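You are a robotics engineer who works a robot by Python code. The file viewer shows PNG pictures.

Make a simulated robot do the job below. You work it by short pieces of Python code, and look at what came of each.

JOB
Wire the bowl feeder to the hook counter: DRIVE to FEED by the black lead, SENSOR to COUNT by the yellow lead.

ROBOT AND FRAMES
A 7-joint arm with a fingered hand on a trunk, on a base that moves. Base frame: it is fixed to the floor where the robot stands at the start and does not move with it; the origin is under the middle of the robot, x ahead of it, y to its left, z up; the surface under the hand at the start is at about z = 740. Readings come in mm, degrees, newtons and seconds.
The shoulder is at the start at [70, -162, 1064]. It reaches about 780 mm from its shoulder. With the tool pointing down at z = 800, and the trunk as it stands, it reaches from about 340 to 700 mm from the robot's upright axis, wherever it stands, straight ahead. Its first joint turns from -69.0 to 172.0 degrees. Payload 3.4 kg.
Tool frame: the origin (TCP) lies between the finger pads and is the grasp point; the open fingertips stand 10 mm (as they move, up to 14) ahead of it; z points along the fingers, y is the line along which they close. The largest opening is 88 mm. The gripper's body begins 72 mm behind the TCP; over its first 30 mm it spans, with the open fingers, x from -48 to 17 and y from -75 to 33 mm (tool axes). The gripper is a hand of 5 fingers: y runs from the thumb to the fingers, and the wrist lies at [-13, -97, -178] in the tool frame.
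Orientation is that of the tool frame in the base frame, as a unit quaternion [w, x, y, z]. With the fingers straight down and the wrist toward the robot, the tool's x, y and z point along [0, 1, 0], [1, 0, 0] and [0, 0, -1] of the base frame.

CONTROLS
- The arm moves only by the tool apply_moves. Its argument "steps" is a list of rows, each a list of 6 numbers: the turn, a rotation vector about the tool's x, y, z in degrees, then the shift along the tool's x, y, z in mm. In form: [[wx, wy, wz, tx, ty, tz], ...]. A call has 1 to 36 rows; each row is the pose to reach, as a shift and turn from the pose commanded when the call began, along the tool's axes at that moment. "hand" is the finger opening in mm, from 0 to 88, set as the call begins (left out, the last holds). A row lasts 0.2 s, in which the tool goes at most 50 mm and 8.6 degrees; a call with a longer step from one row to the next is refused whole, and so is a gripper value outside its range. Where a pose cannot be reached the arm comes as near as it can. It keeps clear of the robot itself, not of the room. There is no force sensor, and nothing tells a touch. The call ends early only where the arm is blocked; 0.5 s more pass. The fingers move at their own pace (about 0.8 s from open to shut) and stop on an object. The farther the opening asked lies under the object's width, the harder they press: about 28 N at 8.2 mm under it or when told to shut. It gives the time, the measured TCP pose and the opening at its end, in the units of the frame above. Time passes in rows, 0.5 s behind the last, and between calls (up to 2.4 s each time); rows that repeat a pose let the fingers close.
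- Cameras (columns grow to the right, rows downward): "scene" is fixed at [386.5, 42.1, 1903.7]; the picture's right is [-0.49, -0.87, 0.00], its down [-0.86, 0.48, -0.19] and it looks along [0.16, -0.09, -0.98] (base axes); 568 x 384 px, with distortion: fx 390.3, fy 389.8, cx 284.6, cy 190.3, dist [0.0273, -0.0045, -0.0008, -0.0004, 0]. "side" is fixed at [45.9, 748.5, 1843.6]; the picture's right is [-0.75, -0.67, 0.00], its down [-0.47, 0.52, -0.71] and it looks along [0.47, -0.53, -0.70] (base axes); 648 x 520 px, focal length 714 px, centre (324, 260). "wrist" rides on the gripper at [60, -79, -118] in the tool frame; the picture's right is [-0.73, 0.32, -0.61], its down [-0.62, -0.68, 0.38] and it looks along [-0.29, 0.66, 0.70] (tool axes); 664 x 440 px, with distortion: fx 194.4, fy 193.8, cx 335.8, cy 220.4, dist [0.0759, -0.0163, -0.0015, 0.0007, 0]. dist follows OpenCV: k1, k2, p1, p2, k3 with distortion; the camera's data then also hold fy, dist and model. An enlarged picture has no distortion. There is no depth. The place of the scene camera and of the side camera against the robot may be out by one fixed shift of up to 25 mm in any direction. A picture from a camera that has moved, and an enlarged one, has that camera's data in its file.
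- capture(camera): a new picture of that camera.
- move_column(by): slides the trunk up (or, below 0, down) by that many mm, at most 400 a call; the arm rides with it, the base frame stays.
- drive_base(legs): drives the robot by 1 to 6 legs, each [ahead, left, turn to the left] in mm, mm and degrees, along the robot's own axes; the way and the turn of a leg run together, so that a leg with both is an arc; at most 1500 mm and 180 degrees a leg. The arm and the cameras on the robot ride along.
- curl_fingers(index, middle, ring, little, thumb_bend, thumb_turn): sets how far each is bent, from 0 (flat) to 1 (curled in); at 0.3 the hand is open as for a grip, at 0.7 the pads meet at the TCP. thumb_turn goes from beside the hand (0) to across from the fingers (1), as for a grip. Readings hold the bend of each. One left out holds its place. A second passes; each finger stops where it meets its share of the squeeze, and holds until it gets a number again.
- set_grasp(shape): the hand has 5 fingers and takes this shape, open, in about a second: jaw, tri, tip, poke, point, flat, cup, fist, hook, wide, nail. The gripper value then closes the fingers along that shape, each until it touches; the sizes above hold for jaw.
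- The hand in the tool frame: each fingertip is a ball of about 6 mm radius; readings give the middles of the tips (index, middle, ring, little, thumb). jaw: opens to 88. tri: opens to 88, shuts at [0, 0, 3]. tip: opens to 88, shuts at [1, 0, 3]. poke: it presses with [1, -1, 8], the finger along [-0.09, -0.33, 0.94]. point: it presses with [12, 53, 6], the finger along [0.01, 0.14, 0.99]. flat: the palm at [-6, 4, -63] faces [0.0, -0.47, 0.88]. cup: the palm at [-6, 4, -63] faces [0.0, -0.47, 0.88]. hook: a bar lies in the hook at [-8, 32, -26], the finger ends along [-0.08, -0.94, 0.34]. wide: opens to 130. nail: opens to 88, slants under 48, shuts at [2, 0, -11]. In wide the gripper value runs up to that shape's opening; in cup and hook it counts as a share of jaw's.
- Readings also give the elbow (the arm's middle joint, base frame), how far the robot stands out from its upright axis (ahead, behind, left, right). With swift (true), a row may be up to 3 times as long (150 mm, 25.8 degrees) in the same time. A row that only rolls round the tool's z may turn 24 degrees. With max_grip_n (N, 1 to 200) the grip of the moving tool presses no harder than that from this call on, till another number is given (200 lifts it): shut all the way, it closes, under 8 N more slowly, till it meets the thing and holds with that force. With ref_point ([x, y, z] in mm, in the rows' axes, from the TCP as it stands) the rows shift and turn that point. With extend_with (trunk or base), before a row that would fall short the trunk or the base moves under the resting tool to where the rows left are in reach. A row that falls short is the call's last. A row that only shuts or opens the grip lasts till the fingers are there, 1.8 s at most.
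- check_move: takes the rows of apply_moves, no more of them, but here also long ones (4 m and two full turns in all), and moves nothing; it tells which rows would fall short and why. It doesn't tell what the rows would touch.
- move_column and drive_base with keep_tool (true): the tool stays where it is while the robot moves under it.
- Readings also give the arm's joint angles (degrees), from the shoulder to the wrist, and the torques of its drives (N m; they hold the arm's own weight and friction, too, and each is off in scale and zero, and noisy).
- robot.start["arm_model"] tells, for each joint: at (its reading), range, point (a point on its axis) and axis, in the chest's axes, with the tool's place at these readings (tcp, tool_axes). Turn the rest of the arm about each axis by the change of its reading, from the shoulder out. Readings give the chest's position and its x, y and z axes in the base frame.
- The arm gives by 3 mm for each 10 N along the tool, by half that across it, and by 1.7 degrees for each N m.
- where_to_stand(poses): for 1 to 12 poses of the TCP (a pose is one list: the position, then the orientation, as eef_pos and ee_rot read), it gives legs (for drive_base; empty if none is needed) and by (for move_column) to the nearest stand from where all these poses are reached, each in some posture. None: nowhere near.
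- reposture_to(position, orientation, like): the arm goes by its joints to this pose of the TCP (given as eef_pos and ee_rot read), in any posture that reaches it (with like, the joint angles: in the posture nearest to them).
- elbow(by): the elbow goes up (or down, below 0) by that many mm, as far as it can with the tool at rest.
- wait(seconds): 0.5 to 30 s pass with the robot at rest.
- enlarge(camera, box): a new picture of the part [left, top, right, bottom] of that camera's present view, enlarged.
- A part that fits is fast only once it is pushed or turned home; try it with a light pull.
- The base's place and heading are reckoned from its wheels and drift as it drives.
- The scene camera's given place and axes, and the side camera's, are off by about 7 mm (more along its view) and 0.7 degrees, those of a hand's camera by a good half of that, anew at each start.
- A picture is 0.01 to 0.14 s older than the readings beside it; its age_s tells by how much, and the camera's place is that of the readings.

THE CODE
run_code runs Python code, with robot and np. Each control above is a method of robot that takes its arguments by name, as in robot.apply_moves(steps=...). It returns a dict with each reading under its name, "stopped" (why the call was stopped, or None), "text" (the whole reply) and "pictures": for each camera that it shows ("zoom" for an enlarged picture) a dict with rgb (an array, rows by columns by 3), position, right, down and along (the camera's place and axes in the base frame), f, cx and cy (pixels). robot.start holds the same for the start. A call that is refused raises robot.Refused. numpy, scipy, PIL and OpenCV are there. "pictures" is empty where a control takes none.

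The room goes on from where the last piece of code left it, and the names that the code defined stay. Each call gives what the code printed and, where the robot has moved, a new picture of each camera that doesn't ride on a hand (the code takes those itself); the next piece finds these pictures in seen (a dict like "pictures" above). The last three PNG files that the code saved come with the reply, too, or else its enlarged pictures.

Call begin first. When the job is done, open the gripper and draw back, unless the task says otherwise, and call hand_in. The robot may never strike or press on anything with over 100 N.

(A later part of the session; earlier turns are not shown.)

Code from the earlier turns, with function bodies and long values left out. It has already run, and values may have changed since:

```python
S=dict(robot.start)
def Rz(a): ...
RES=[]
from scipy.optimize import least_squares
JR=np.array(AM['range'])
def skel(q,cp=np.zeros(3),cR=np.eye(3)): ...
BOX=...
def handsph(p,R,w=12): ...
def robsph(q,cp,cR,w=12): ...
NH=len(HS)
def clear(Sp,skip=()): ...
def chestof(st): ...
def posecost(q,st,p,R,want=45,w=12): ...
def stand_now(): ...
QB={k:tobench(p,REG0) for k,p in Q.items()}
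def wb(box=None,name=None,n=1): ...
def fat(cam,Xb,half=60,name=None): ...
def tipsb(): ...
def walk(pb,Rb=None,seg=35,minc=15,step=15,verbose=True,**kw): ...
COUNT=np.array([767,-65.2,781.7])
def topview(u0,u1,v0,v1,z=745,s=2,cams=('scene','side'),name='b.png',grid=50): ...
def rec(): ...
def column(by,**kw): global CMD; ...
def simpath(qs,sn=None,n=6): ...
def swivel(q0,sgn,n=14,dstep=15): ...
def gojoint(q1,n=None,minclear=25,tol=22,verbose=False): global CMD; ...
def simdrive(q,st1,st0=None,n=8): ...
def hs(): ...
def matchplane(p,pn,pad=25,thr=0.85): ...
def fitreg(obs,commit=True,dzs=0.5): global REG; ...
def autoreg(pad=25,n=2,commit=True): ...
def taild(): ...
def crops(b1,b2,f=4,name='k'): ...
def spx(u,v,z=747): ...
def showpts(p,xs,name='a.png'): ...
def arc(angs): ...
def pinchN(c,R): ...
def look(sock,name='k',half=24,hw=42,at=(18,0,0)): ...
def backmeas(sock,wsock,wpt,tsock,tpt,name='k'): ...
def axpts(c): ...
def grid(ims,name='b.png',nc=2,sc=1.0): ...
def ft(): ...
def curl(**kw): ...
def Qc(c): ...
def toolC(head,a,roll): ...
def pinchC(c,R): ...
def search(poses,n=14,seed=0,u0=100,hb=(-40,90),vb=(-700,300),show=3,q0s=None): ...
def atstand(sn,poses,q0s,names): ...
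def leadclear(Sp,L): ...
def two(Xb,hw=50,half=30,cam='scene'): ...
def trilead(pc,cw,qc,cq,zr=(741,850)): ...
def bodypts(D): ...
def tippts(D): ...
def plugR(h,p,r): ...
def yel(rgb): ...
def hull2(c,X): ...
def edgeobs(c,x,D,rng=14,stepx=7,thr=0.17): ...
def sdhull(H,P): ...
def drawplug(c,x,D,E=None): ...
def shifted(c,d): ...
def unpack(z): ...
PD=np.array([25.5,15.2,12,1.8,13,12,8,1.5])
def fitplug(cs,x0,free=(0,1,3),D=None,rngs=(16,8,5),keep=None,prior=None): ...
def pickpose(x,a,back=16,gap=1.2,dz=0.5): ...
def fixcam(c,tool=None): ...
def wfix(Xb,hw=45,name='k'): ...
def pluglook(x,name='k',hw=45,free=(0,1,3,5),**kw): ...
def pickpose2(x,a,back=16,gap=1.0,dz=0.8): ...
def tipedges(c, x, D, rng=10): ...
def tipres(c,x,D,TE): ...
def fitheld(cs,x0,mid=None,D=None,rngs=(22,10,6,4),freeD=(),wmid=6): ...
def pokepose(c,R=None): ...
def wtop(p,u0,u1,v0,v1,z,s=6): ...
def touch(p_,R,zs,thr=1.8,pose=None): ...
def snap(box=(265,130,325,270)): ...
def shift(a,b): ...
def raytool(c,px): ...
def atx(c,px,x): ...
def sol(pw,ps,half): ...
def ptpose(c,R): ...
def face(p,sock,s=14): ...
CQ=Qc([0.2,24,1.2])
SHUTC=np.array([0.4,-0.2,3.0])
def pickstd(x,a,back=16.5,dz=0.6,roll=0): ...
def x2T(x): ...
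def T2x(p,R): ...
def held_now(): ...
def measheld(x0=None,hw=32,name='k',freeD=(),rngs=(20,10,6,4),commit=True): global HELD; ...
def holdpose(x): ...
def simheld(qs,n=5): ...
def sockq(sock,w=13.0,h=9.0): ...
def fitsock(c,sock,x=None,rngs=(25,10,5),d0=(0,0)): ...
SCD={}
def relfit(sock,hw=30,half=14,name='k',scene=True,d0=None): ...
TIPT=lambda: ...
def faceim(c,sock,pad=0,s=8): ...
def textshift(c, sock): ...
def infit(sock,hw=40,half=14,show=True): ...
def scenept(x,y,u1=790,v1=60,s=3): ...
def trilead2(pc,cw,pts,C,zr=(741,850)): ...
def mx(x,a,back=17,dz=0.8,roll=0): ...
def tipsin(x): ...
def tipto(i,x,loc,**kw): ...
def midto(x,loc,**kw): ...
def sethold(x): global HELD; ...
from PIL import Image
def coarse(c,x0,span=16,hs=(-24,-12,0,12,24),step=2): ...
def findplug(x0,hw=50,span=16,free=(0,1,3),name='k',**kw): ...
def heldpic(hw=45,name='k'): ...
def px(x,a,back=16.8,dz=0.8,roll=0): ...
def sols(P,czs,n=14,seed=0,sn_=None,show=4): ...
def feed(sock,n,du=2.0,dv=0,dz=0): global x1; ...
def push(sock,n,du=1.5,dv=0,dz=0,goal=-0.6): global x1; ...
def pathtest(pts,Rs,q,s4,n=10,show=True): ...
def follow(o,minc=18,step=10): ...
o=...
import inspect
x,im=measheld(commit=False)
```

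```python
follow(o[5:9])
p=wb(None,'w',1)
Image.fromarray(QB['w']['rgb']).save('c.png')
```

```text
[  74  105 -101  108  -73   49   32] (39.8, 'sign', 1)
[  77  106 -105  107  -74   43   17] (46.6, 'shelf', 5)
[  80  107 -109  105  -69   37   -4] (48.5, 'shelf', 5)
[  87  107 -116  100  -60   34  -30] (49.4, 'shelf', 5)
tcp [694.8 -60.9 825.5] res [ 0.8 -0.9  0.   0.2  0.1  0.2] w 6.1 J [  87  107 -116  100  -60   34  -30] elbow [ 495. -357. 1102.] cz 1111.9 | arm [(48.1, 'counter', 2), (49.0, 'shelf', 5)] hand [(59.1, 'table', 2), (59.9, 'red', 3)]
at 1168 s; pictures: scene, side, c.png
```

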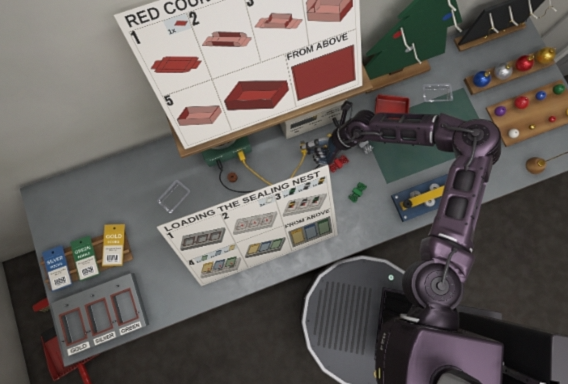

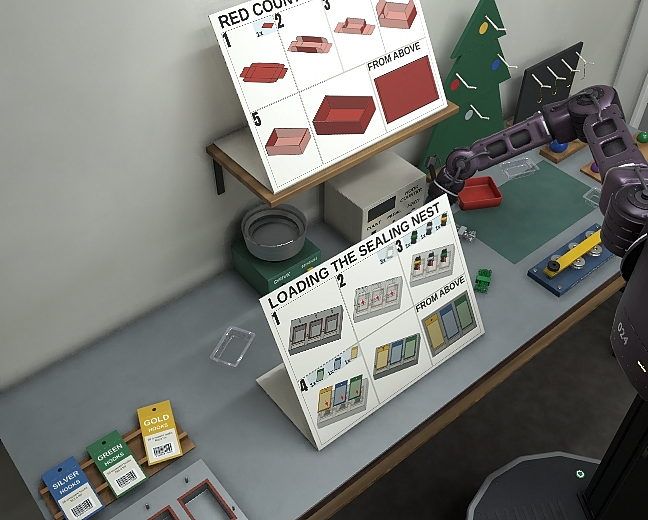

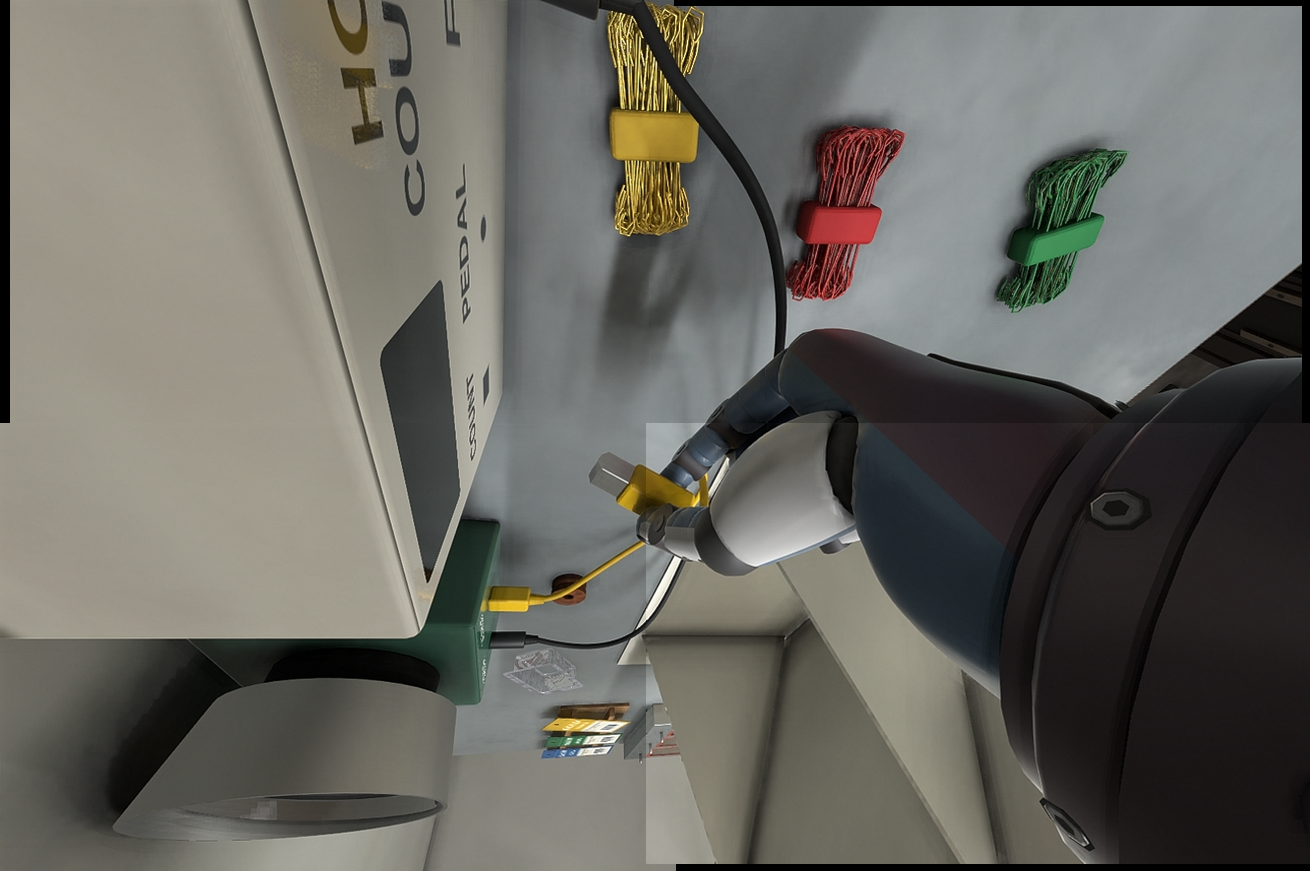

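```python
follow(o[9:10])
x0=held_now();print(np.round(x0,1))
x,im=measheld(commit=False)
topview(640,800,-160,160,800,2.5,cams=('scene',))
Image.fromarray(im).save('c.png')
print(PD)
```

```text
[  97  107 -125   94  -49   34  -56] (45.8, 'counter', 2)
tcp [707.4 -51.9 830.1] res [-1.7 -0.1 -0.1  0.  -0.1 -0.1] w 6.1 J [  97  107 -125   94  -49   34  -56] elbow [ 497. -354. 1086.] cz 1111.9 | arm [(43.6, 'counter', 2), (54.0, 'shelf', 5)] hand [(51.5, 'counter', 17), (58.5, 'table', 2)]
[723.7 -46.8 826.7   3.3 -12.4 175. ]
plug [724.1 -48.3 827.4   3.  -13.8 172.5] in tool [15.3 -1.1  7.8] a 18.6 yaw 2.1 tilt -0.1 tips [-15.1  -0.6   9.6 -16.7   0.5  -9.2] 
[25.5 15.2 12.   1.8 13.  12.   8.   1.5]
at 1170 s; pictures: scene, side, b.png, c.png
```

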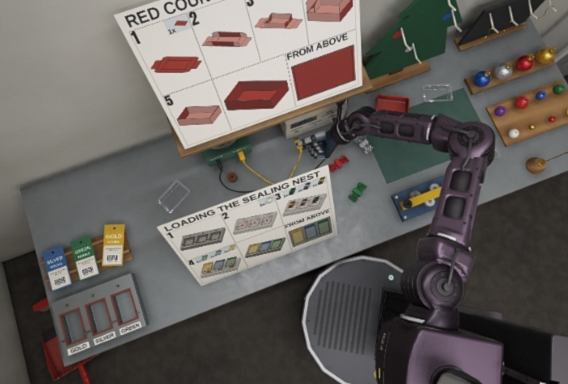

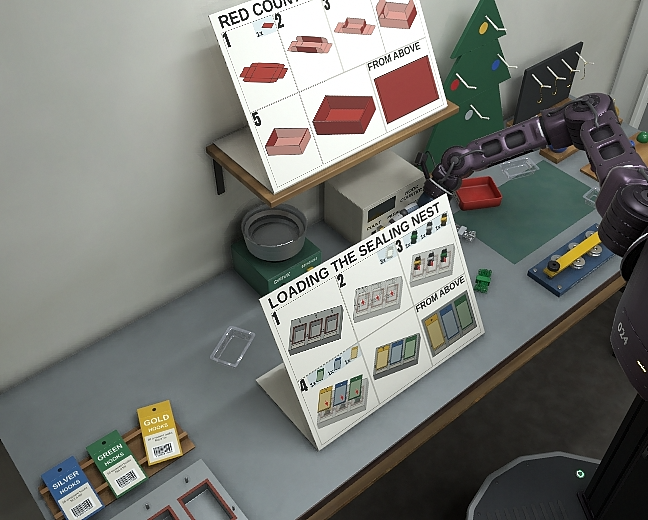

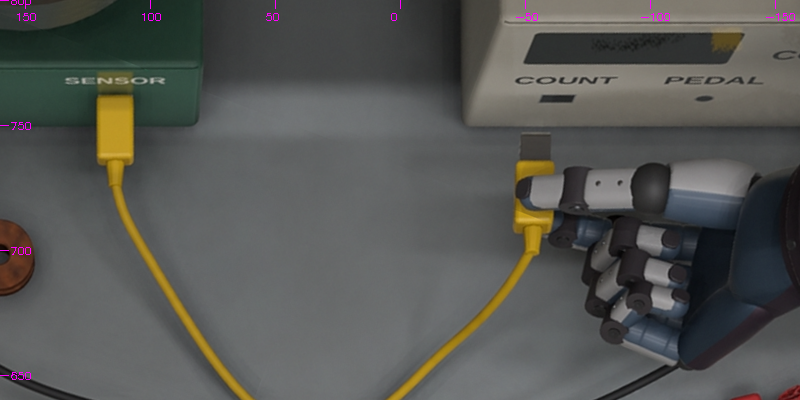

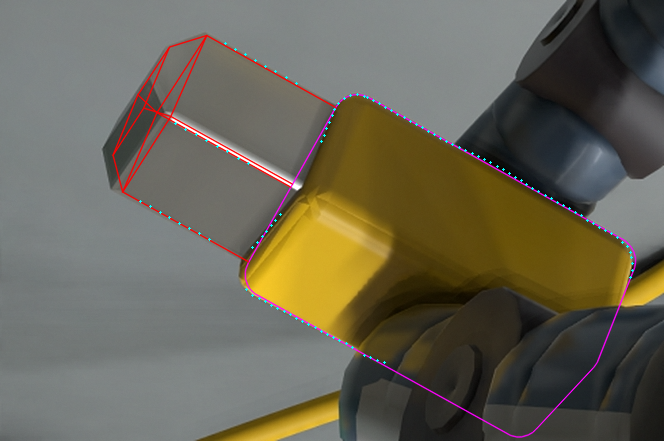

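```python
pw=wfix(x[:3]+plugR(*x[3:])@[-3,0,0],32,'k')
ps=fat('scene',x[:3]+[-5,0,0],14,'ks')
print(ps.keys())
print(CQ,SHUTC,BOX)
```

```text
dict_keys(['position', 'right', 'down', 'along', 'f', 'cx', 'cy', 'age_s', 'rgb', 'cam'])
[[ 1.    0.01 -0.  ]
 [-0.01  1.   -0.05]
 [-0.    0.05  1.  ]] [ 0.4 -0.2  3. ] {'table': ([372, -1200, 690], [905, 767, 741]), 'wall': ([905, -2000, 0], [1100, 2000, 2500]), 'feeder': ([767, 79, 741], [897, 219, 814]), 'counter': ([767, -223, 741], [897, -31, 868]), 'shelf': ([708, -228, 1056], [905, 238, 1072]), 'bracket': ([740, 195, 1040], [905, 220, 1056]), 'foot': ([441, -70, 741], [631, 351, 746]), 'cards': ([578, 510, 741], [700, 760, 762]), 'nest': ([395, 520, 741], [550, 765, 778]), 'blister': ([675, 295, 741], [760, 396, 758]), 'gold': ([699, -191, 741], [736, -126, 749]), 'red': ([622, -188, 741], [665, -122, 748]), 'silver': ([638, -270, 741], [710, -223, 748]), 'green': ([508, -207, 741], [563, -139, 748]), 'tray': ([688, -440, 741], [800, -308, 772]), 'tree': ([790, -560, 741], [905, -290, 1150]), 'straightener': ([405, -520, 741], [495, -260, 795]), 'grommet': ([699, 148, 741], [729, 178, 756]), 'baubles': ([500, -1000, 741], [905, -620, 830])}
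at 1170 s; pictures: 3109_zoom.png, 3110_zoom.png
```

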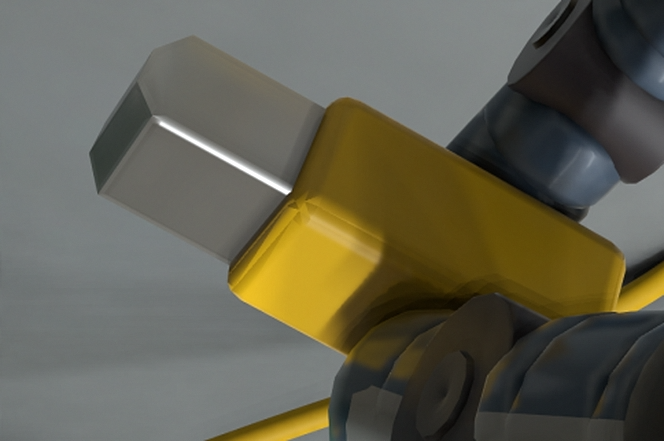

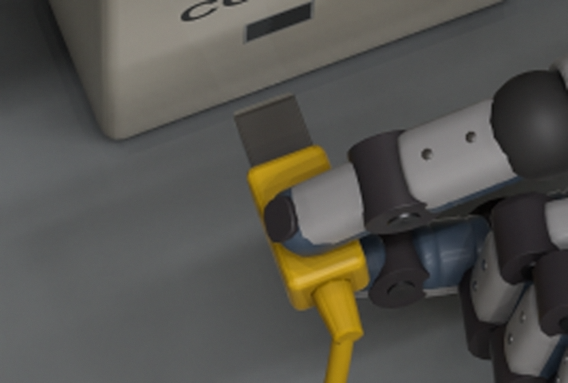

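```python
mid=tipsb()[[0,4]].mean(0)
q=shifted(ps,SCD[tuple(COUNT)]*ps['f'])
outs=[]
for dh in (0,-4,-8):
    x0=x.copy();x0[3]+=dh;x0[:3]=mid+plugR(*x0[3:])@[16,0,0]
    xx,_,E=fitheld([pw],x0,mid,rngs=(24,12,6,4),wmid=3)
    tp,tR=pw['toolb'];d=tR.T@plugR(*xx[3:])[:,0]
    print(np.round(xx,1),'a %.1f'%np.degrees(np.arctan2(d[2],d[0])),np.round((tipsb()[[0,4]]-xx[:3])@plugR(*xx[3:]),1).ravel())
    outs+= [drawplug(pw,xx,PD,E[0]),drawplug(q,xx,PD)]
grid(outs,'a.png',2)
```

```text
[724.  -48.2 827.3   3.  -13.8 172.6] a 18.6 [-15.1  -0.5   9.5 -16.7   0.5  -9.3]
[724.  -48.2 827.3   3.  -13.8 172.6] a 18.6 [-15.1  -0.6   9.5 -16.7   0.5  -9.3]
[724.  -48.2 827.3   3.  -13.8 172.6] a 18.6 [-15.1  -0.5   9.5 -16.7   0.5  -9.3]
at 1170 s; pictures: a.png
```

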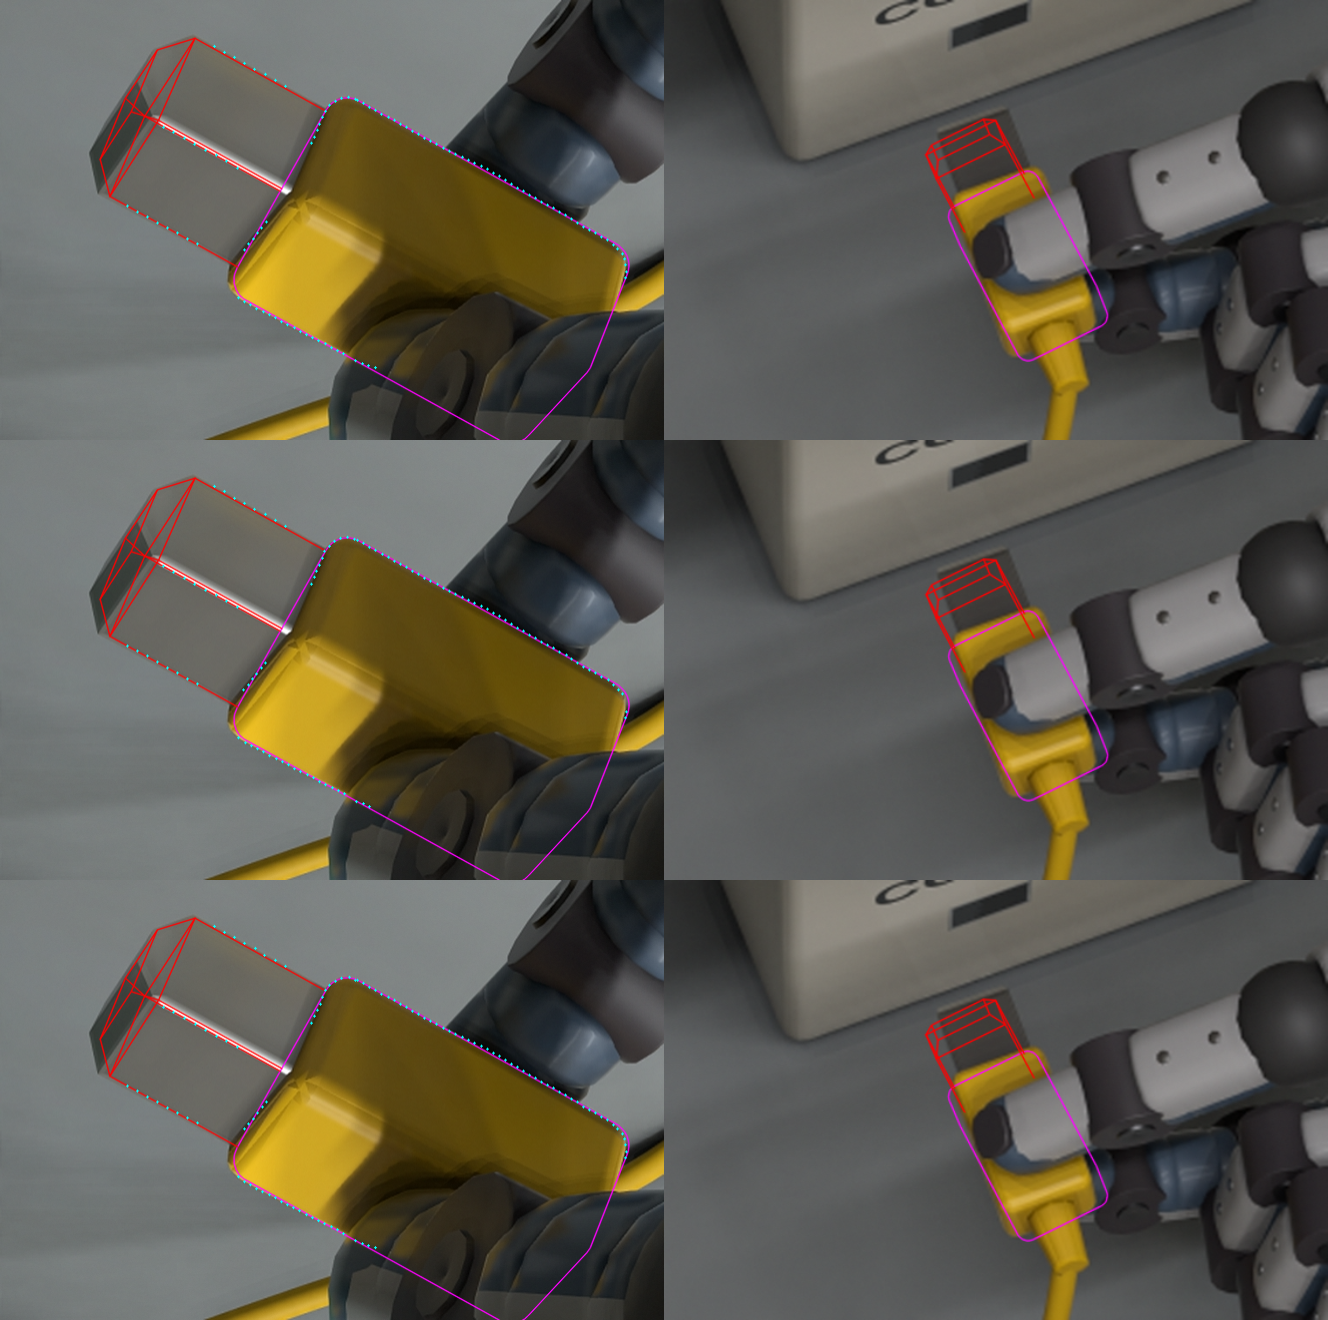

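```python
def fit2(pw,q,x0,mid,rngs=(14,8,5,4),D=None,freeD=()):
    D=(PD if D is None else D).copy();v=np.r_[x0,0,0,D[list(freeD)]];freeD=list(freeD)
    for rng in rngs:
        D[freeD]=v[8:];q2=shifted(q,v[6:8]);E=[edgeobs(pw,v[:6],D,rng),edgeobs(q2,v[:6],D,rng)];TE=[tipedges(pw,v[:6],D,rng),tipedges(q2,v[:6],D,rng)]
        def f(w):
            y=w[:6];D2=D.copy();D2[freeD]=w[8:];P=bodypts(D2);R=plugR(*y[3:]);cs=[pw,shifted(q,w[6:8])]
            r=[sdhull(hull2(c,y[:3]+P@R.T),e) for c,e in zip(cs,E)]+[tipres(c,y,D2,te) for c,te in zip(cs,TE) if len(te)]+[(y-x0)*0.04,w[6:8]*0.1,(w[8:]-PD[freeD])*.5,np.ones(9)*((mid-y[:3])@R[:,2])]
            return np.concatenate(r)
        v=least_squares(f,v,loss='cauchy',f_scale=max(.8,rng/6)).x
    D[freeD]=v[8:]
    return v[:6],D,shifted(q,v[6:8]),E,v[6:8]
outs=[]
for fd in ((),(0,1,2)):
    xx,D_,q2,E,sh=fit2(pw,q,x,mid,freeD=fd)
    tp,tR=pw['toolb'];d=tR.T@plugR(*xx[3:])[:,0]
    print(np.round(xx,1),'a %.1f'%np.degrees(np.arctan2(d[2],d[0])),np.round((tipsb()[[0,4]]-xx[:3])@plugR(*xx[3:]),1).ravel(),np.round(D_,1),np.round(sh,1))
    outs+= [drawplug(pw,xx,D_,E[0]),drawplug(q2,xx,D_,E[1])]
grid(outs,'a.png',2)
```

```text
[724.6 -49.9 828.7  -2.9  -8.7 171.4] a 12.1 [-16.2  -0.6   9.5 -16.2   0.5  -9.3] [25.5 15.2 12.   1.8 13.  12.   8.   1.5] [-4.2 -2.5]
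[724.4 -49.3 828.1  -3.   -8.8 170.9] a 12.0 [-16.1  -0.    9.1 -16.1   1.3  -9.7] [25.7 15.  12.4  1.8 13.  12.   8.   1.5] [-1.4 -5. ]
at 1170 s; pictures: a.png
```

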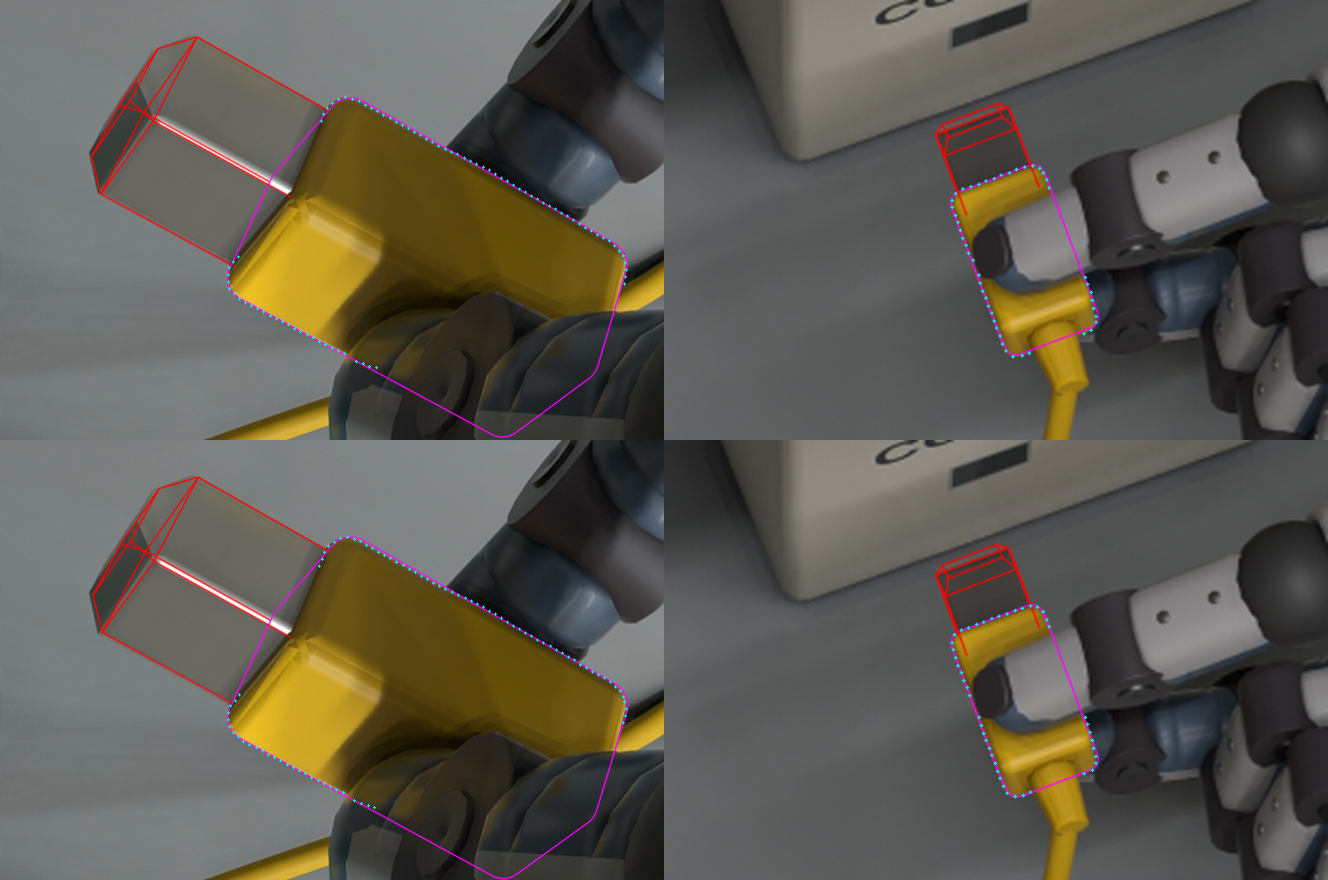

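```python
xx,D_,q2,E,sh=fit2(pw,q,x,mid)
tp,tR=pw['toolb'];HELD=(tR.T@(xx[:3]-tp),tR.T@plugR(*xx[3:]))
print(np.round(HELD[0],1),np.round(HELD[1],2))
def meas2(hw=32,half=14,commit=True,x0=None,rngs=(20,12,7,4),sock=None):
    global HELD
    x0=held_now() if x0 is None else x0;pw=wfix(x0[:3]+plugR(*x0[3:])@[-3,0,0],hw,'k');ps=fat('scene',x0[:3]+[-5,0,0],half,'ks');q=shifted(ps,SCD[tuple(COUNT)]*ps['f']);mid=tipsb()[[0,4]].mean(0)
    x,D_,q2,E,sh=fit2(pw,q,x0,mid,rngs=rngs);tp,tR=pw['toolb'];H=(tR.T@(x[:3]-tp),tR.T@plugR(*x[3:]));d=H[1][:,0]
    if commit: HELD=H
    print('plug',np.round(x,1),'a %.1f yaw %.1f'%(np.degrees(np.arctan2(d[2],d[0])),np.degrees(np.arcsin(d[1]))),'tips',np.round((tipsb()[[0,4]]-x[:3])@plugR(*x[3:]),1).ravel(),'sh',np.round(sh,1),'res',np.round(RES[-1],1))
    return x,[drawplug(pw,x,D_,E[0]),drawplug(q2,x,D_,E[1])]
sn=stand_now();qq=np.array(S['joint angles'])
def sim(poses,qq,sn):
    out=[]
    for p,R in poses:
        qq=least_squares(lambda q:np.r_[posecost(q,sn,p,R)[:6],(q-qq)*0.02],qq).x;Sp,tc,tR=robsph(qq,*chestof(sn))
        print(np.round(p),np.round(qq).astype(int),'e%.1f'%np.linalg.norm(tc-p),'hand',clear(Sp[:NH-5])[:2],'arm',clear(Sp[NH-5:])[:2]);out.append(qq)
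    return out
P0=holdpose([750,-16,838,-4,0,180]);P1=holdpose([764,-19,838,-4,0,180]);P2=holdpose([764,-24,838,-4,0,180])
c=P2[0]+P2[1]@SHUTC
poses=[holdpose([738,-32,833,-4,-4,176]),P0,P1,P2]+[(c-Rz(-t)@P2[1]@SHUTC,Rz(-t)@P2[1]) for t in (8,16,24,28)]
qs=sim(poses,qq,sn)
```

```text
[16.  -2.2  6.2] [[ 0.98  0.21  0.03]
 [-0.04  0.01  1.  ]
 [ 0.21 -0.98  0.02]]
[721. -34. 833.] [ 105  105 -134   92  -43   28  -63] e0.0 hand [(37.6, 'counter', 17), (57.6, 'table', 2)] arm [(39.2, 'counter', 2), (64.1, 'shelf', 7)]
[733. -18. 836.] [ 117  105 -144   89  -38   24  -71] e0.0 hand [(28.7, 'counter', 1), (58.9, 'table', 2)] arm [(36.0, 'counter', 2), (71.3, 'shelf', 7)]
[747. -21. 836.] [ 121  104 -148   85  -36   27  -74] e0.0 hand [(14.5, 'counter', 1), (58.9, 'table', 2)] arm [(31.1, 'counter', 0), (64.5, 'shelf', 8)]
[747. -26. 836.] [ 120  105 -147   85  -36   28  -74] e0.0 hand [(14.2, 'counter', 17), (58.9, 'table', 2)] arm [(31.1, 'counter', 0), (65.7, 'shelf', 8)]
[746. -25. 836.] [ 109  104 -140   92  -40   15  -64] e0.0 hand [(14.2, 'counter', 17), (58.9, 'table', 2)] arm [(36.7, 'counter', 2), (73.0, 'shelf', 8)]
[746. -25. 836.] [  86  100 -124   98  -36    1  -58] e0.0 hand [(14.1, 'counter', 17), (58.9, 'table', 2)] arm [(43.6, 'counter', 2), (76.7, 'shelf', 8)]
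[746. -25. 836.] [  70   99 -111  103  -15  -12  -70] e0.0 hand [(14.1, 'counter', 17), (58.9, 'table', 2)] arm [(55.1, 'counter', 2), (55.8, 'sign', 5)]
[746. -25. 836.] [  68   98 -109  106  -10  -17  -73] e0.0 hand [(14.1, 'counter', 17), (58.9, 'table', 2)] arm [(44.1, 'sign', 5), (62.0, 'counter', 2)]
at 1170 s; pictures: none, as the robot has not moved
```

```python
def nullscan(P,sn,q3s=(-145,-135,-125,-115,-105,-95,-85,-75),q0=None):
    q=np.array(S['joint angles']) if q0 is None else q0
    for q3 in q3s:
        best=None
        for init in (q,np.r_[q[:4],-100,25,0],np.r_[q[:4],100,-25,170],np.r_[q[:4],60,20,-150],np.r_[q[:4],-140,25,50]):
            s=least_squares(lambda y:np.r_[posecost(y,sn,*P)[:6],(y[2]-q3)*1.0,(y-init)*0.002],np.clip(init,JR[:,0]+1,JR[:,1]-1),bounds=(JR[:,0],JR[:,1]),max_nfev=60)
            if s.cost<2 and s.x[5]>0: best=s.x;break
            if s.cost<2: best=s.x
        if best is None: print(q3,'none');continue
        q=best;Sp,tc,tR=robsph(q,*chestof(sn));print(np.round(q).astype(int),'el',np.round(skel(q,*chestof(sn))[0][3]),clear(Sp[NH-5:])[:2])
PE=(c-Rz(-24)@P2[1]@SHUTC,Rz(-24)@P2[1])
Rc=Rz(-19)@P2[1];PC=(np.array([751,-65.2,781.7])-Rc@SHUTC,Rc)
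print('hand at COUNT',clear(handsph(*PC,12))[:4])
for cz in (1112,1170,1040):
    s4=np.r_[sn[:3],cz]
    for nm,P in(('start',P2),('end',PE),('count',PC)):
        print(cz,nm);nullscan(P,s4)
```

```text
hand at COUNT [(-0.4, 'gold', 4), (4.0, 'table', 2), (9.4, 'counter', 17), (18.7, 'red', 13)]
1112 start
[ 116  103 -145   85  -31   27  -78] el [ 509. -332. 1068.] [(31.1, 'counter', 0), (63.0, 'shelf', 8)]
[ 100   99 -135   85  -14   24  -91] el [ 518. -323. 1088.] [(31.1, 'counter', 0), (55.7, 'shelf', 8)]
[  86   98 -125   85   -4   24  -98] el [ 523. -317. 1098.] [(31.1, 'counter', 0), (52.1, 'shelf', 8)]
[  74   97 -115   85    2   24 -103] el [ 526. -313. 1104.] [(31.1, 'counter', 0), (49.7, 'shelf', 8)]
[  62   96 -105   85    8   24 -107] el [ 529. -309. 1109.] [(31.1, 'counter', 0), (47.9, 'shelf', 8)]
[  50   96  -95   85   12   24 -111] el [ 531. -305. 1114.] [(31.1, 'counter', 0), (46.1, 'shelf', 9)]
[  39   96  -85   85   17   25 -114] el [ 533. -302. 1118.] [(31.1, 'counter', 0), (44.1, 'shelf', 9)]
[  27   96  -75   85   21   25 -117] el [ 535. -298. 1122.] [(31.1, 'counter', 0), (42.2, 'shelf', 9)]
1112 end
[ 118  108 -145  103 -138   16   41] el [ 493. -348. 1054.] [(55.1, 'counter', 2), (55.9, 'sign', 5)]
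[ 100  103 -135  103 -162   12   71] el [ 508. -336. 1084.] [(55.1, 'counter', 2), (55.9, 'sign', 5)]
[  87  100 -125  103    0  -11  -89] el [ 515. -329. 1098.] [(55.1, 'counter', 2), (55.8, 'sign', 5)]
[  74   99 -115  103  -12  -12  -75] el [ 519. -323. 1107.] [(55.1, 'counter', 2), (55.8, 'sign', 5)]
[  62   98 -105  103  159   12  116] el [ 523. -318. 1115.] [(55.1, 'counter', 2), (55.9, 'sign', 5)]
[ 51  98 -95 103 152  13 124] el [ 526. -313. 1121.] [(55.1, 'counter', 2), (55.9, 'sign', 5)]
[ 39  98 -85 103 147  14 132] el [ 529. -308. 1127.] [(55.1, 'counter', 2), (55.9, 'sign', 5)]
[ 27  98 -75 103 142  15 138] el [ 532. -302. 1132.] [(55.1, 'counter', 2), (55.9, 'sign', 5)]
1112 count
[  93   97 -145   90   79   14 -170] el [ 522. -318. 1088.] [(15.1, 'counter', 2), (53.6, 'red', 0)]
[  81   95 -135   90   83   16 -171] el [ 527. -312. 1094.] [(15.1, 'counter', 2), (53.6, 'red', 0)]
[  69   95 -125   90   85   18 -172] el [ 529. -307. 1098.] [(15.1, 'counter', 2), (53.6, 'red', 0)]
[  58   94 -115   90   86   19 -172] el [ 532. -304. 1101.] [(15.0, 'counter', 2), (53.6, 'red', 0)]
[  47   94 -105   90   86   20 -172] el [ 533. -301. 1103.] [(14.9, 'counter', 2), (53.6, 'red', 0)]
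[  36   94  -95   90   87   21 -172] el [ 535. -299. 1104.] [(14.8, 'counter', 2), (53.6, 'red', 0)]
[  25   94  -85   90   88   22 -172] el [ 536. -296. 1106.] [(14.7, 'counter', 2), (53.6, 'red', 0)]
[  14   94  -75   90   88   22 -172] el [ 538. -294. 1108.] [(14.7, 'counter', 2), (53.6, 'red', 0)]
1170 start
[  87   86 -145   76   40   30 -134] el [ 549. -269. 1146.] [(31.1, 'counter', 0), (31.4, 'shelf', 9)]
[  78   87 -135   76   37   29 -133] el [ 548. -272. 1144.] [(31.1, 'counter', 0), (32.5, 'shelf', 9)]
[  69   87 -125   76   35   29 -131] el [ 546. -274. 1142.] [(31.1, 'counter', 0), (33.3, 'shelf', 9)]
[  60   87 -115   76   34   29 -130] el [ 546. -276. 1141.] [(31.1, 'counter', 0), (34.0, 'shelf', 9)]
[  51   88 -105   76   32   28 -129] el [ 545. -277. 1139.] [(31.1, 'counter', 0), (34.6, 'shelf', 9)]
[  41   88  -95   76   31   28 -129] el [ 544. -278. 1138.] [(31.1, 'counter', 0), (35.1, 'shelf', 9)]
[  32   88  -85   76   30   28 -128] el [ 543. -280. 1137.] [(31.1, 'counter', 0), (35.7, 'shelf', 9)]
[  22   88  -75   76   29   28 -127] el [ 542. -281. 1136.] [(31.1, 'counter', 0), (36.3, 'shelf', 9)]
1170 end
[  92   90 -145   95  127   19  150] el [ 541. -286. 1148.] [(55.1, 'counter', 2), (55.9, 'sign', 5)]
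[  82   90 -135   95  127   19  150] el [ 541. -286. 1148.] [(55.1, 'counter', 2), (55.9, 'sign', 5)]
[  72   90 -125   95  127   19  150] el [ 541. -286. 1148.] [(55.1, 'counter', 2), (55.9, 'sign', 5)]
[  62   90 -115   95  127   19  150] el [ 541. -286. 1148.] [(55.1, 'counter', 2), (55.9, 'sign', 5)]
[  52   90 -105   95  127   19  150] el [ 541. -286. 1148.] [(55.1, 'counter', 2), (55.9, 'sign', 5)]
[ 42  90 -95  95 127  19 150] el [ 541. -286. 1148.] [(55.1, 'counter', 2), (55.9, 'sign', 5)]
[ 32  90 -85  95 127  19 150] el [ 541. -286. 1148.] [(55.1, 'counter', 2), (55.9, 'sign', 5)]
[ 22  90 -75  95 127  19 150] el [ 541. -286. 1148.] [(55.1, 'counter', 2), (55.9, 'sign', 5)]
1170 count
[  71   81 -145   79   94   35 -170] el [ 555. -249. 1127.] [(15.1, 'counter', 2), (53.6, 'red', 0)]
[  64   82 -135   79   92   32 -170] el [ 552. -256. 1125.] [(15.1, 'counter', 2), (53.6, 'red', 0)]
[  55   83 -125   79   91   31 -170] el [ 549. -262. 1122.] [(15.1, 'counter', 2), (53.6, 'red', 0)]
[  47   83 -115   79   89   29 -170] el [ 547. -267. 1120.] [(15.1, 'counter', 2), (53.6, 'red', 0)]
[  38   84 -105   79   88   28 -170] el [ 545. -271. 1118.] [(15.1, 'counter', 2), (53.6, 'red', 0)]
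[  30   84  -95   79   87   27 -170] el [ 543. -274. 1117.] [(15.1, 'counter', 2), (53.6, 'red', 0)]
[  21   84  -85   79   85   26 -170] el [ 541. -278. 1115.] [(15.1, 'counter', 2), (53.6, 'red', 0)]
[  12   84  -75   79   84   25 -170] el [ 538. -281. 1113.] [(15.1, 'counter', 2), (53.6, 'red', 0)]
1040 start
-145 none
[ 149  122 -134   92  -84   60  -41] el [ 470. -333.  903.] [(31.1, 'counter', 0), (32.8, 'straightener', 15)]
[ 115  110 -125   92  -59   38  -50] el [ 489. -354.  992.] [(31.1, 'counter', 0), (73.2, 'shelf', 5)]
[  96  106 -115   92  -46   32  -58] el [ 497. -350. 1022.] [(31.1, 'counter', 0), (73.1, 'shelf', 7)]
[  81  105 -105   92  -35   29  -66] el [ 503. -345. 1042.] [(31.1, 'counter', 0), (68.7, 'shelf', 7)]
[ 66 104 -95  92 -24  27 -74] el [ 507. -338. 1058.] [(31.1, 'counter', 0), (64.5, 'shelf', 8)]
[ 52 104 -85  92 -13  25 -83] el [ 512. -331. 1072.] [(31.1, 'counter', 0), (59.7, 'shelf', 8)]
[ 37 105 -75  92   0  25 -93] el [ 516. -321. 1087.] [(31.1, 'counter', 0), (54.9, 'shelf', 8)]
1040 end
-145 none
[ 140  124 -135  111 -118   47    8] el [ 456. -352.  910.] [(38.9, 'straightener', 15), (55.1, 'counter', 2)]
[ 112  112 -125  111 -119   29   22] el [ 478. -364.  989.] [(55.1, 'counter', 2), (55.9, 'sign', 5)]
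[  95  109 -115  111 -123   23   32] el [ 487. -360. 1022.] [(55.1, 'counter', 2), (55.9, 'sign', 5)]
[  80  107 -105  111 -129   18   41] el [ 494. -354. 1044.] [(55.1, 'counter', 2), (55.9, 'sign', 5)]
[  66  106  -95  111 -137   14   53] el [ 500. -347. 1063.] [(55.1, 'counter', 2), (55.9, 'sign', 5)]
[  52  106  -85  111 -151   12   70] el [ 505. -338. 1080.] [(55.1, 'counter', 2), (55.9, 'sign', 5)]
[ 38 107 -75 111   8 -10 -86] el [ 510. -327. 1097.] [(55.1, 'counter', 2), (55.8, 'sign', 5)]
1040 count
-145 none
[ 120  119 -135  100  -92   24  -16] el [ 455. -376.  958.] [(15.1, 'counter', 2), (53.6, 'red', 0)]
[  93  110 -125  100  -75    8  -23] el [ 482. -365. 1019.] [(15.1, 'counter', 2), (53.6, 'red', 0)]
[  77  107 -115  100  -11    3  -81] el [ 495. -354. 1044.] [(15.1, 'counter', 2), (53.6, 'red', 0)]
[  62  105 -105  100   63    5 -153] el [ 503. -343. 1060.] [(15.1, 'counter', 2), (53.6, 'red', 0)]
[  48  105  -95  100   77    9 -164] el [ 510. -332. 1072.] [(15.1, 'counter', 2), (53.6, 'red', 0)]
[  34  105  -85  100   84   13 -167] el [ 517. -321. 1084.] [(15.1, 'counter', 2), (53.6, 'red', 0)]
[  20  105  -75  100   88   17 -168] el [ 523. -309. 1094.] [(15.1, 'counter', 2), (53.6, 'red', 0)]
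at 1170 s; pictures: none, as the robot has not moved
```

```python
for cz in (990,950):
    s4=np.r_[sn[:3],cz]
    for nm,P in(('start',P2),('end',PE),('count',PC)):
        print(cz,nm);nullscan(P,s4,q3s=(-125,-115,-105,-95,-85,-75,-60))
```

```text
990 start
[ 140  117 -125   95  -79   59  -36] el [ 481. -344.  890.] [(18.9, 'straightener', 15), (31.1, 'counter', 0)]
[ 115  111 -115   95  -66   47  -41] el [ 486. -358.  943.] [(31.1, 'counter', 0), (70.0, 'straightener', 15)]
[  97  109 -105   95  -56   40  -46] el [ 489. -358.  974.] [(31.1, 'counter', 0), (73.2, 'shelf', 5)]
[ 81 108 -95  95 -47  35 -52] el [ 493. -355.  999.] [(31.1, 'counter', 0), (73.2, 'shelf', 5)]
[ 65 108 -85  95 -36  32 -60] el [ 496. -349. 1022.] [(31.1, 'counter', 0), (72.3, 'shelf', 7)]
[ 48 109 -75  95 -22  29 -71] el [ 500. -340. 1045.] [(31.1, 'counter', 0), (67.5, 'shelf', 7)]
[ 19 113 -60  95  12  28 -98] el [ 509. -310. 1088.] [(31.1, 'counter', 0), (54.9, 'shelf', 8)]
990 end
[ 134  119 -125  113 -113   51   11] el [ 467. -357.  888.] [(16.0, 'straightener', 15), (55.1, 'counter', 2)]
[ 113  114 -115  113 -112   40   18] el [ 474. -368.  940.] [(55.1, 'counter', 2), (55.9, 'sign', 5)]
[  96  111 -105  113 -112   32   23] el [ 479. -369.  974.] [(55.1, 'counter', 2), (55.9, 'sign', 5)]
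[  81  110  -95  113 -113   26   28] el [ 483. -365. 1002.] [(55.1, 'counter', 2), (55.9, 'sign', 5)]
[  65  110  -85  113 -115   20   34] el [ 487. -358. 1027.] [(55.1, 'counter', 2), (55.9, 'sign', 5)]
[  49  111  -75  113 -122   15   44] el [ 491. -348. 1053.] [(55.1, 'counter', 2), (55.9, 'sign', 5)]
[  26  115  -61  113 -164    7   93] el [ 498. -322. 1094.] [(55.3, 'counter', 2), (55.6, 'sign', 5)]
990 count
[ 123  122 -125  105  -96   37  -12] el [ 444. -380.  898.] [(15.1, 'counter', 2), (26.0, 'straightener', 15)]
[  96  115 -115  105  -86   20  -11] el [ 464. -381.  968.] [(15.1, 'counter', 2), (53.6, 'red', 0)]
[  77  112 -105  105  -75   11  -17] el [ 476. -371. 1004.] [(15.1, 'counter', 2), (53.6, 'red', 0)]
[ 60 111 -95 105 -43   5 -44] el [ 486. -359. 1031.] [(15.1, 'counter', 2), (53.6, 'red', 0)]
[  43  111  -85  105   49    5 -132] el [ 495. -343. 1053.] [(15.1, 'counter', 2), (53.6, 'red', 0)]
[  26  112  -75  105   76   12 -155] el [ 505. -323. 1075.] [(15.1, 'counter', 2), (53.6, 'red', 0)]
[  -4  117  -60  105   91   27 -161] el [ 524. -269. 1109.] [(15.1, 'counter', 2), (53.6, 'red', 0)]
950 start
[ 159  120 -125   96  -89   77  -31] el [ 489. -314.  818.] [(-49.6, 'straightener', 15), (4.4, 'table', 15)]
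[ 130  113 -115   96  -75   60  -33] el [ 487. -350.  879.] [(7.7, 'straightener', 15), (31.1, 'counter', 0)]
[ 111  110 -105   96  -67   52  -36] el [ 487. -358.  915.] [(31.1, 'counter', 0), (42.0, 'straightener', 15)]
[ 94 109 -95  96 -59  46 -41] el [ 488. -361.  943.] [(31.1, 'counter', 0), (70.3, 'straightener', 15)]
[ 77 109 -85  96 -50  40 -46] el [ 489. -359.  970.] [(31.1, 'counter', 0), (73.2, 'shelf', 5)]
[ 60 110 -75  96 -38  36 -54] el [ 490. -353.  998.] [(31.1, 'counter', 0), (73.2, 'shelf', 5)]
[ 29 115 -60  96  -5  30 -80] el [ 495. -325. 1054.] [(31.1, 'counter', 0), (65.6, 'shelf', 8)]
950 end
[ 151  122 -125  114 -113   68    7] el [ 474. -330.  815.] [(-53.7, 'straightener', 15), (0.3, 'table', 15)]
[ 128  116 -115  114 -109   54   13] el [ 475. -359.  874.] [(1.8, 'straightener', 15), (55.1, 'counter', 2)]
[ 110  113 -105  114 -107   45   17] el [ 477. -368.  912.] [(38.8, 'straightener', 15), (55.1, 'counter', 2)]
[  93  112  -95  114 -105   38   20] el [ 478. -370.  943.] [(55.1, 'counter', 2), (55.9, 'sign', 5)]
[  77  112  -85  114 -104   32   23] el [ 479. -368.  972.] [(55.1, 'counter', 2), (55.9, 'sign', 5)]
[  61  113  -75  114 -104   25   26] el [ 480. -362. 1003.] [(55.1, 'counter', 2), (55.9, 'sign', 5)]
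[  33  118  -60  114 -111   10   42] el [ 483. -335. 1062.] [(55.1, 'counter', 2), (55.9, 'sign', 5)]
950 count
-125 none
[ 116  120 -115  107  -94   40   -9] el [ 448. -385.  882.] [(9.3, 'straightener', 15), (15.1, 'counter', 2)]
[  92  116 -105  107  -86   27   -9] el [ 458. -387.  939.] [(15.1, 'counter', 2), (53.6, 'red', 0)]
[ 73 115 -95 107 -76  17 -13] el [ 467. -378.  979.] [(15.1, 'counter', 2), (53.6, 'red', 0)]
[ 54 115 -85 107 -52   8 -32] el [ 476. -363. 1014.] [(15.1, 'counter', 2), (53.6, 'red', 0)]
[  34  116  -75  107   35    6 -113] el [ 486. -340. 1048.] [(15.1, 'counter', 2), (53.6, 'red', 0)]
[  -6  125  -60  107   88   30 -153] el [ 511. -252. 1107.] [(15.1, 'counter', 2), (53.6, 'red', 0)]
at 1170 s; pictures: none, as the robot has not moved
```

```python
for dv in (-120,-200,-280):
  for cz in (1112,1050):
    s4=np.r_[sn[0],sn[1]+dv,sn[2],cz]
    for nm,P in(('start',P2),('end',PE),('count',PC)):
        print(dv,cz,nm);nullscan(P,s4,q3s=(-125,-105,-85))
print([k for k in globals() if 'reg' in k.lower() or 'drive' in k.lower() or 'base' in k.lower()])
```

```text
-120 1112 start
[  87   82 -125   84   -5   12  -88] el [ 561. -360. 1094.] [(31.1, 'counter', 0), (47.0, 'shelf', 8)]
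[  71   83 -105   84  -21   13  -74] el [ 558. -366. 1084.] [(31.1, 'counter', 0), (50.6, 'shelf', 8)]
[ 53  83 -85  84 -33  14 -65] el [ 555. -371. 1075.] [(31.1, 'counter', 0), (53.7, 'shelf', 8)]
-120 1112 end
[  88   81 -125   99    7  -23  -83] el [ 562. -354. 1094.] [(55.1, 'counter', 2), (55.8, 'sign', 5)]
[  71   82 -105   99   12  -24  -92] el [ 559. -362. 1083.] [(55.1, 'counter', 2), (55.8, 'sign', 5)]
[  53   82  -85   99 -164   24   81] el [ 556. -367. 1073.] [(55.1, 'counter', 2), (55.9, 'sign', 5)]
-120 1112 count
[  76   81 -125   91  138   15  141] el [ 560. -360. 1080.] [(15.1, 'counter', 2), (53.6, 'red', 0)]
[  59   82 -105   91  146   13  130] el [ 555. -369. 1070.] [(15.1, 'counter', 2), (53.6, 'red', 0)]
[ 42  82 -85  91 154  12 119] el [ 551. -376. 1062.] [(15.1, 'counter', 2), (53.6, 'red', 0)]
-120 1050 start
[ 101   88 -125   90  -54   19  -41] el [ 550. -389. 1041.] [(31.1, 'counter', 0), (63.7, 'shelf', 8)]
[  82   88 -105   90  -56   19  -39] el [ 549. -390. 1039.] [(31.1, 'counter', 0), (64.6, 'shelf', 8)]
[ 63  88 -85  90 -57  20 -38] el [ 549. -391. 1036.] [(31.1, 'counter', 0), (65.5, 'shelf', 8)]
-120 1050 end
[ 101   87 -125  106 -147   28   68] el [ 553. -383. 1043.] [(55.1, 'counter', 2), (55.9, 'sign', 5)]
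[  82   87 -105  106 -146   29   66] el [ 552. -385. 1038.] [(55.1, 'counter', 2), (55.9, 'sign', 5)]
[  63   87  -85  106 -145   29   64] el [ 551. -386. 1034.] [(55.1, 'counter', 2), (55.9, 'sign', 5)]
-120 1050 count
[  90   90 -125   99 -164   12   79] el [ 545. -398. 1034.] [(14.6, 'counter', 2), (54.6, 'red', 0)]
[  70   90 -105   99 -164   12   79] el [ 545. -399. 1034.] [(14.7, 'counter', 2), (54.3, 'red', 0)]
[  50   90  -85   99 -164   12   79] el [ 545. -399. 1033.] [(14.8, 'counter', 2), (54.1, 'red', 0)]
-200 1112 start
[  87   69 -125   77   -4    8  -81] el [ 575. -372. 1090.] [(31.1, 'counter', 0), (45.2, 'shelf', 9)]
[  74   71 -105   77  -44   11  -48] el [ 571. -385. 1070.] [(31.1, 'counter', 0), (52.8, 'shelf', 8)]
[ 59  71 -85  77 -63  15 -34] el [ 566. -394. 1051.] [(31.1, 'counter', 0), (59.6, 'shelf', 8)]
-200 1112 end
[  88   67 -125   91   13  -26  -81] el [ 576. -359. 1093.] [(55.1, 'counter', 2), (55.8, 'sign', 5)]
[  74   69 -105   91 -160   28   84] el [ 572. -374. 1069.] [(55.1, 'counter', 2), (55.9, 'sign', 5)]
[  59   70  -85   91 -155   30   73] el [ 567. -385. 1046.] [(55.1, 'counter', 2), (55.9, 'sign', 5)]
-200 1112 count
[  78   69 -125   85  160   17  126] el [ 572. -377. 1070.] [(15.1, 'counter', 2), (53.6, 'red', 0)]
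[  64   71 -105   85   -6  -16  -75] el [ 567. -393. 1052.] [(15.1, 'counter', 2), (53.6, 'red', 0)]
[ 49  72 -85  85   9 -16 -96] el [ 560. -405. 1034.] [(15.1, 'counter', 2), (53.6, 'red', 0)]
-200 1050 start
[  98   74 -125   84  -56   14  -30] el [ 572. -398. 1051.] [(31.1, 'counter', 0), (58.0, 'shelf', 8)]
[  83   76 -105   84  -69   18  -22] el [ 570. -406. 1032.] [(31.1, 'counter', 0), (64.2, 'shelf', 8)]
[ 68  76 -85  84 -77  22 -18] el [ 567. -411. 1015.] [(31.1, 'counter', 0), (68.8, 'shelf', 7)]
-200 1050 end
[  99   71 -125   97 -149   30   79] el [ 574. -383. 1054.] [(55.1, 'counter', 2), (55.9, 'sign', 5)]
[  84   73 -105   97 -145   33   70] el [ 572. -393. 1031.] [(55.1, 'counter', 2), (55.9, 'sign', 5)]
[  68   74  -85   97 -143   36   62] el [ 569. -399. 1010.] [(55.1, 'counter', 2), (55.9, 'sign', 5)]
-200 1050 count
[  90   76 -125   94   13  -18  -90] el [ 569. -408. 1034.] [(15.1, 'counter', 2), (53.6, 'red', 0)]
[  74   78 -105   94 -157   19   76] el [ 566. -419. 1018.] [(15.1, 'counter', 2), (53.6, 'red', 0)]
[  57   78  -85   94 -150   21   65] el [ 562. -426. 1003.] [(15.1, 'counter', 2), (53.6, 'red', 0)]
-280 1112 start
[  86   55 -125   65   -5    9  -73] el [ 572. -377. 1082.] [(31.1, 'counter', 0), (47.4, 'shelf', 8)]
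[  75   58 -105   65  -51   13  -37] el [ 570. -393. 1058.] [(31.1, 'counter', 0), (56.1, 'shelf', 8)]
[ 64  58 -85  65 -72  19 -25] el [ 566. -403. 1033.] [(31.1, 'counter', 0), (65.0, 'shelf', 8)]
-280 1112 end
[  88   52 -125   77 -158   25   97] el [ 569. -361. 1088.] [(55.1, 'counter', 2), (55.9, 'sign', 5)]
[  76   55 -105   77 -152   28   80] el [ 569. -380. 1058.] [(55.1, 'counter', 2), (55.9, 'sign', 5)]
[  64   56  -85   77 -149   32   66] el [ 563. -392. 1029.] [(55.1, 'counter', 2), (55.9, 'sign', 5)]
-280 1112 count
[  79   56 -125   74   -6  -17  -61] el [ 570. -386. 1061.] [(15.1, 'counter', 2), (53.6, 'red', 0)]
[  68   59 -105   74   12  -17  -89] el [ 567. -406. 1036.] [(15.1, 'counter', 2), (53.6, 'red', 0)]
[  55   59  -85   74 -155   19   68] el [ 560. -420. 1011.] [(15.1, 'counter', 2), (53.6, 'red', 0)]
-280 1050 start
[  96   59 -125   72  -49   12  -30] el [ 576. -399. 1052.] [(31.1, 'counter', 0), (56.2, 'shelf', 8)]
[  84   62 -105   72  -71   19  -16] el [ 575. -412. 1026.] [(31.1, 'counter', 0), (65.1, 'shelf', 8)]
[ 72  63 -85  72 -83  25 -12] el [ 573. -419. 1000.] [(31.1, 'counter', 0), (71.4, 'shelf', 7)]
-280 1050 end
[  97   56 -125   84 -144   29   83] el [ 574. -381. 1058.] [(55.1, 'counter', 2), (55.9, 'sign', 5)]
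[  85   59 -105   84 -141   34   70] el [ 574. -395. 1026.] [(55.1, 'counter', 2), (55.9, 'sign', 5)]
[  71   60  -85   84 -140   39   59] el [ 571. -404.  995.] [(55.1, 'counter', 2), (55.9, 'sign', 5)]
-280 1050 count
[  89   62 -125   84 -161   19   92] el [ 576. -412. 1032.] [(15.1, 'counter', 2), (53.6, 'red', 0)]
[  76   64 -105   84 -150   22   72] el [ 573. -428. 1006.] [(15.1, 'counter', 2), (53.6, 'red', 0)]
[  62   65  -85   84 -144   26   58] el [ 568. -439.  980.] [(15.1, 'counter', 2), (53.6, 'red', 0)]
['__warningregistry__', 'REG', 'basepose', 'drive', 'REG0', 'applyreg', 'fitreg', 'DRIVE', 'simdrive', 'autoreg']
at 1170 s; pictures: none, as the robot has not moved
```

```python
A=[holdpose([728,-42,833,h,0,180]) for h in (-3,-9,-14,-19,-24,-28)]
qs=sim(A,np.array(S['joint angles']),stand_now())
walk(*A[0],step=8)
```

```text
[711. -44. 831.] [ 115  112 -140   93  -45   28  -70] e0.0 hand [(48.4, 'counter', 17), (52.1, 'gold', 4)] arm [(36.3, 'counter', 2), (87.1, 'shelf', 5)]
[711. -42. 831.] [ 107  111 -137   98  -47   17  -62] e0.0 hand [(48.2, 'counter', 17), (53.2, 'gold', 4)] arm [(44.0, 'counter', 2), (94.7, 'shelf', 5)]
[711. -41. 831.] [  98  108 -133  102  -47    8  -56] e0.0 hand [(47.9, 'counter', 17), (53.9, 'table', 2)] arm [(52.0, 'counter', 2), (88.0, 'sign', 0)]
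[711. -39. 831.] [  84  105 -125  106  -42   -3  -55] e0.0 hand [(47.5, 'counter', 17), (53.9, 'table', 2)] arm [(61.1, 'counter', 2), (76.1, 'sign', 1)]
[711. -38. 831.] [  73  103 -117  109  -31  -11  -60] e0.0 hand [(46.9, 'counter', 17), (53.9, 'table', 2)] arm [(63.7, 'sign', 1), (70.7, 'counter', 2)]
[712. -36. 831.] [  69  102 -114  111  -24  -17  -64] e0.0 hand [(46.4, 'counter', 17), (53.9, 'table', 2)] arm [(53.6, 'sign', 5), (78.6, 'counter', 2)]
tcp [710.8 -44.9 831.9] res [-0.2 -1.1  0.5  0.3  0.3  0.3] w 5.1 J [ 112  112 -139   94  -43   26  -72] elbow [ 482. -364. 1058.] cz 1114.8 | arm [(37.9, 'counter', 2), (85.5, 'shelf', 5)] hand [(50.1, 'counter', 17), (53.9, 'gold', 4)]
at 1171 s; pictures: scene, side
```

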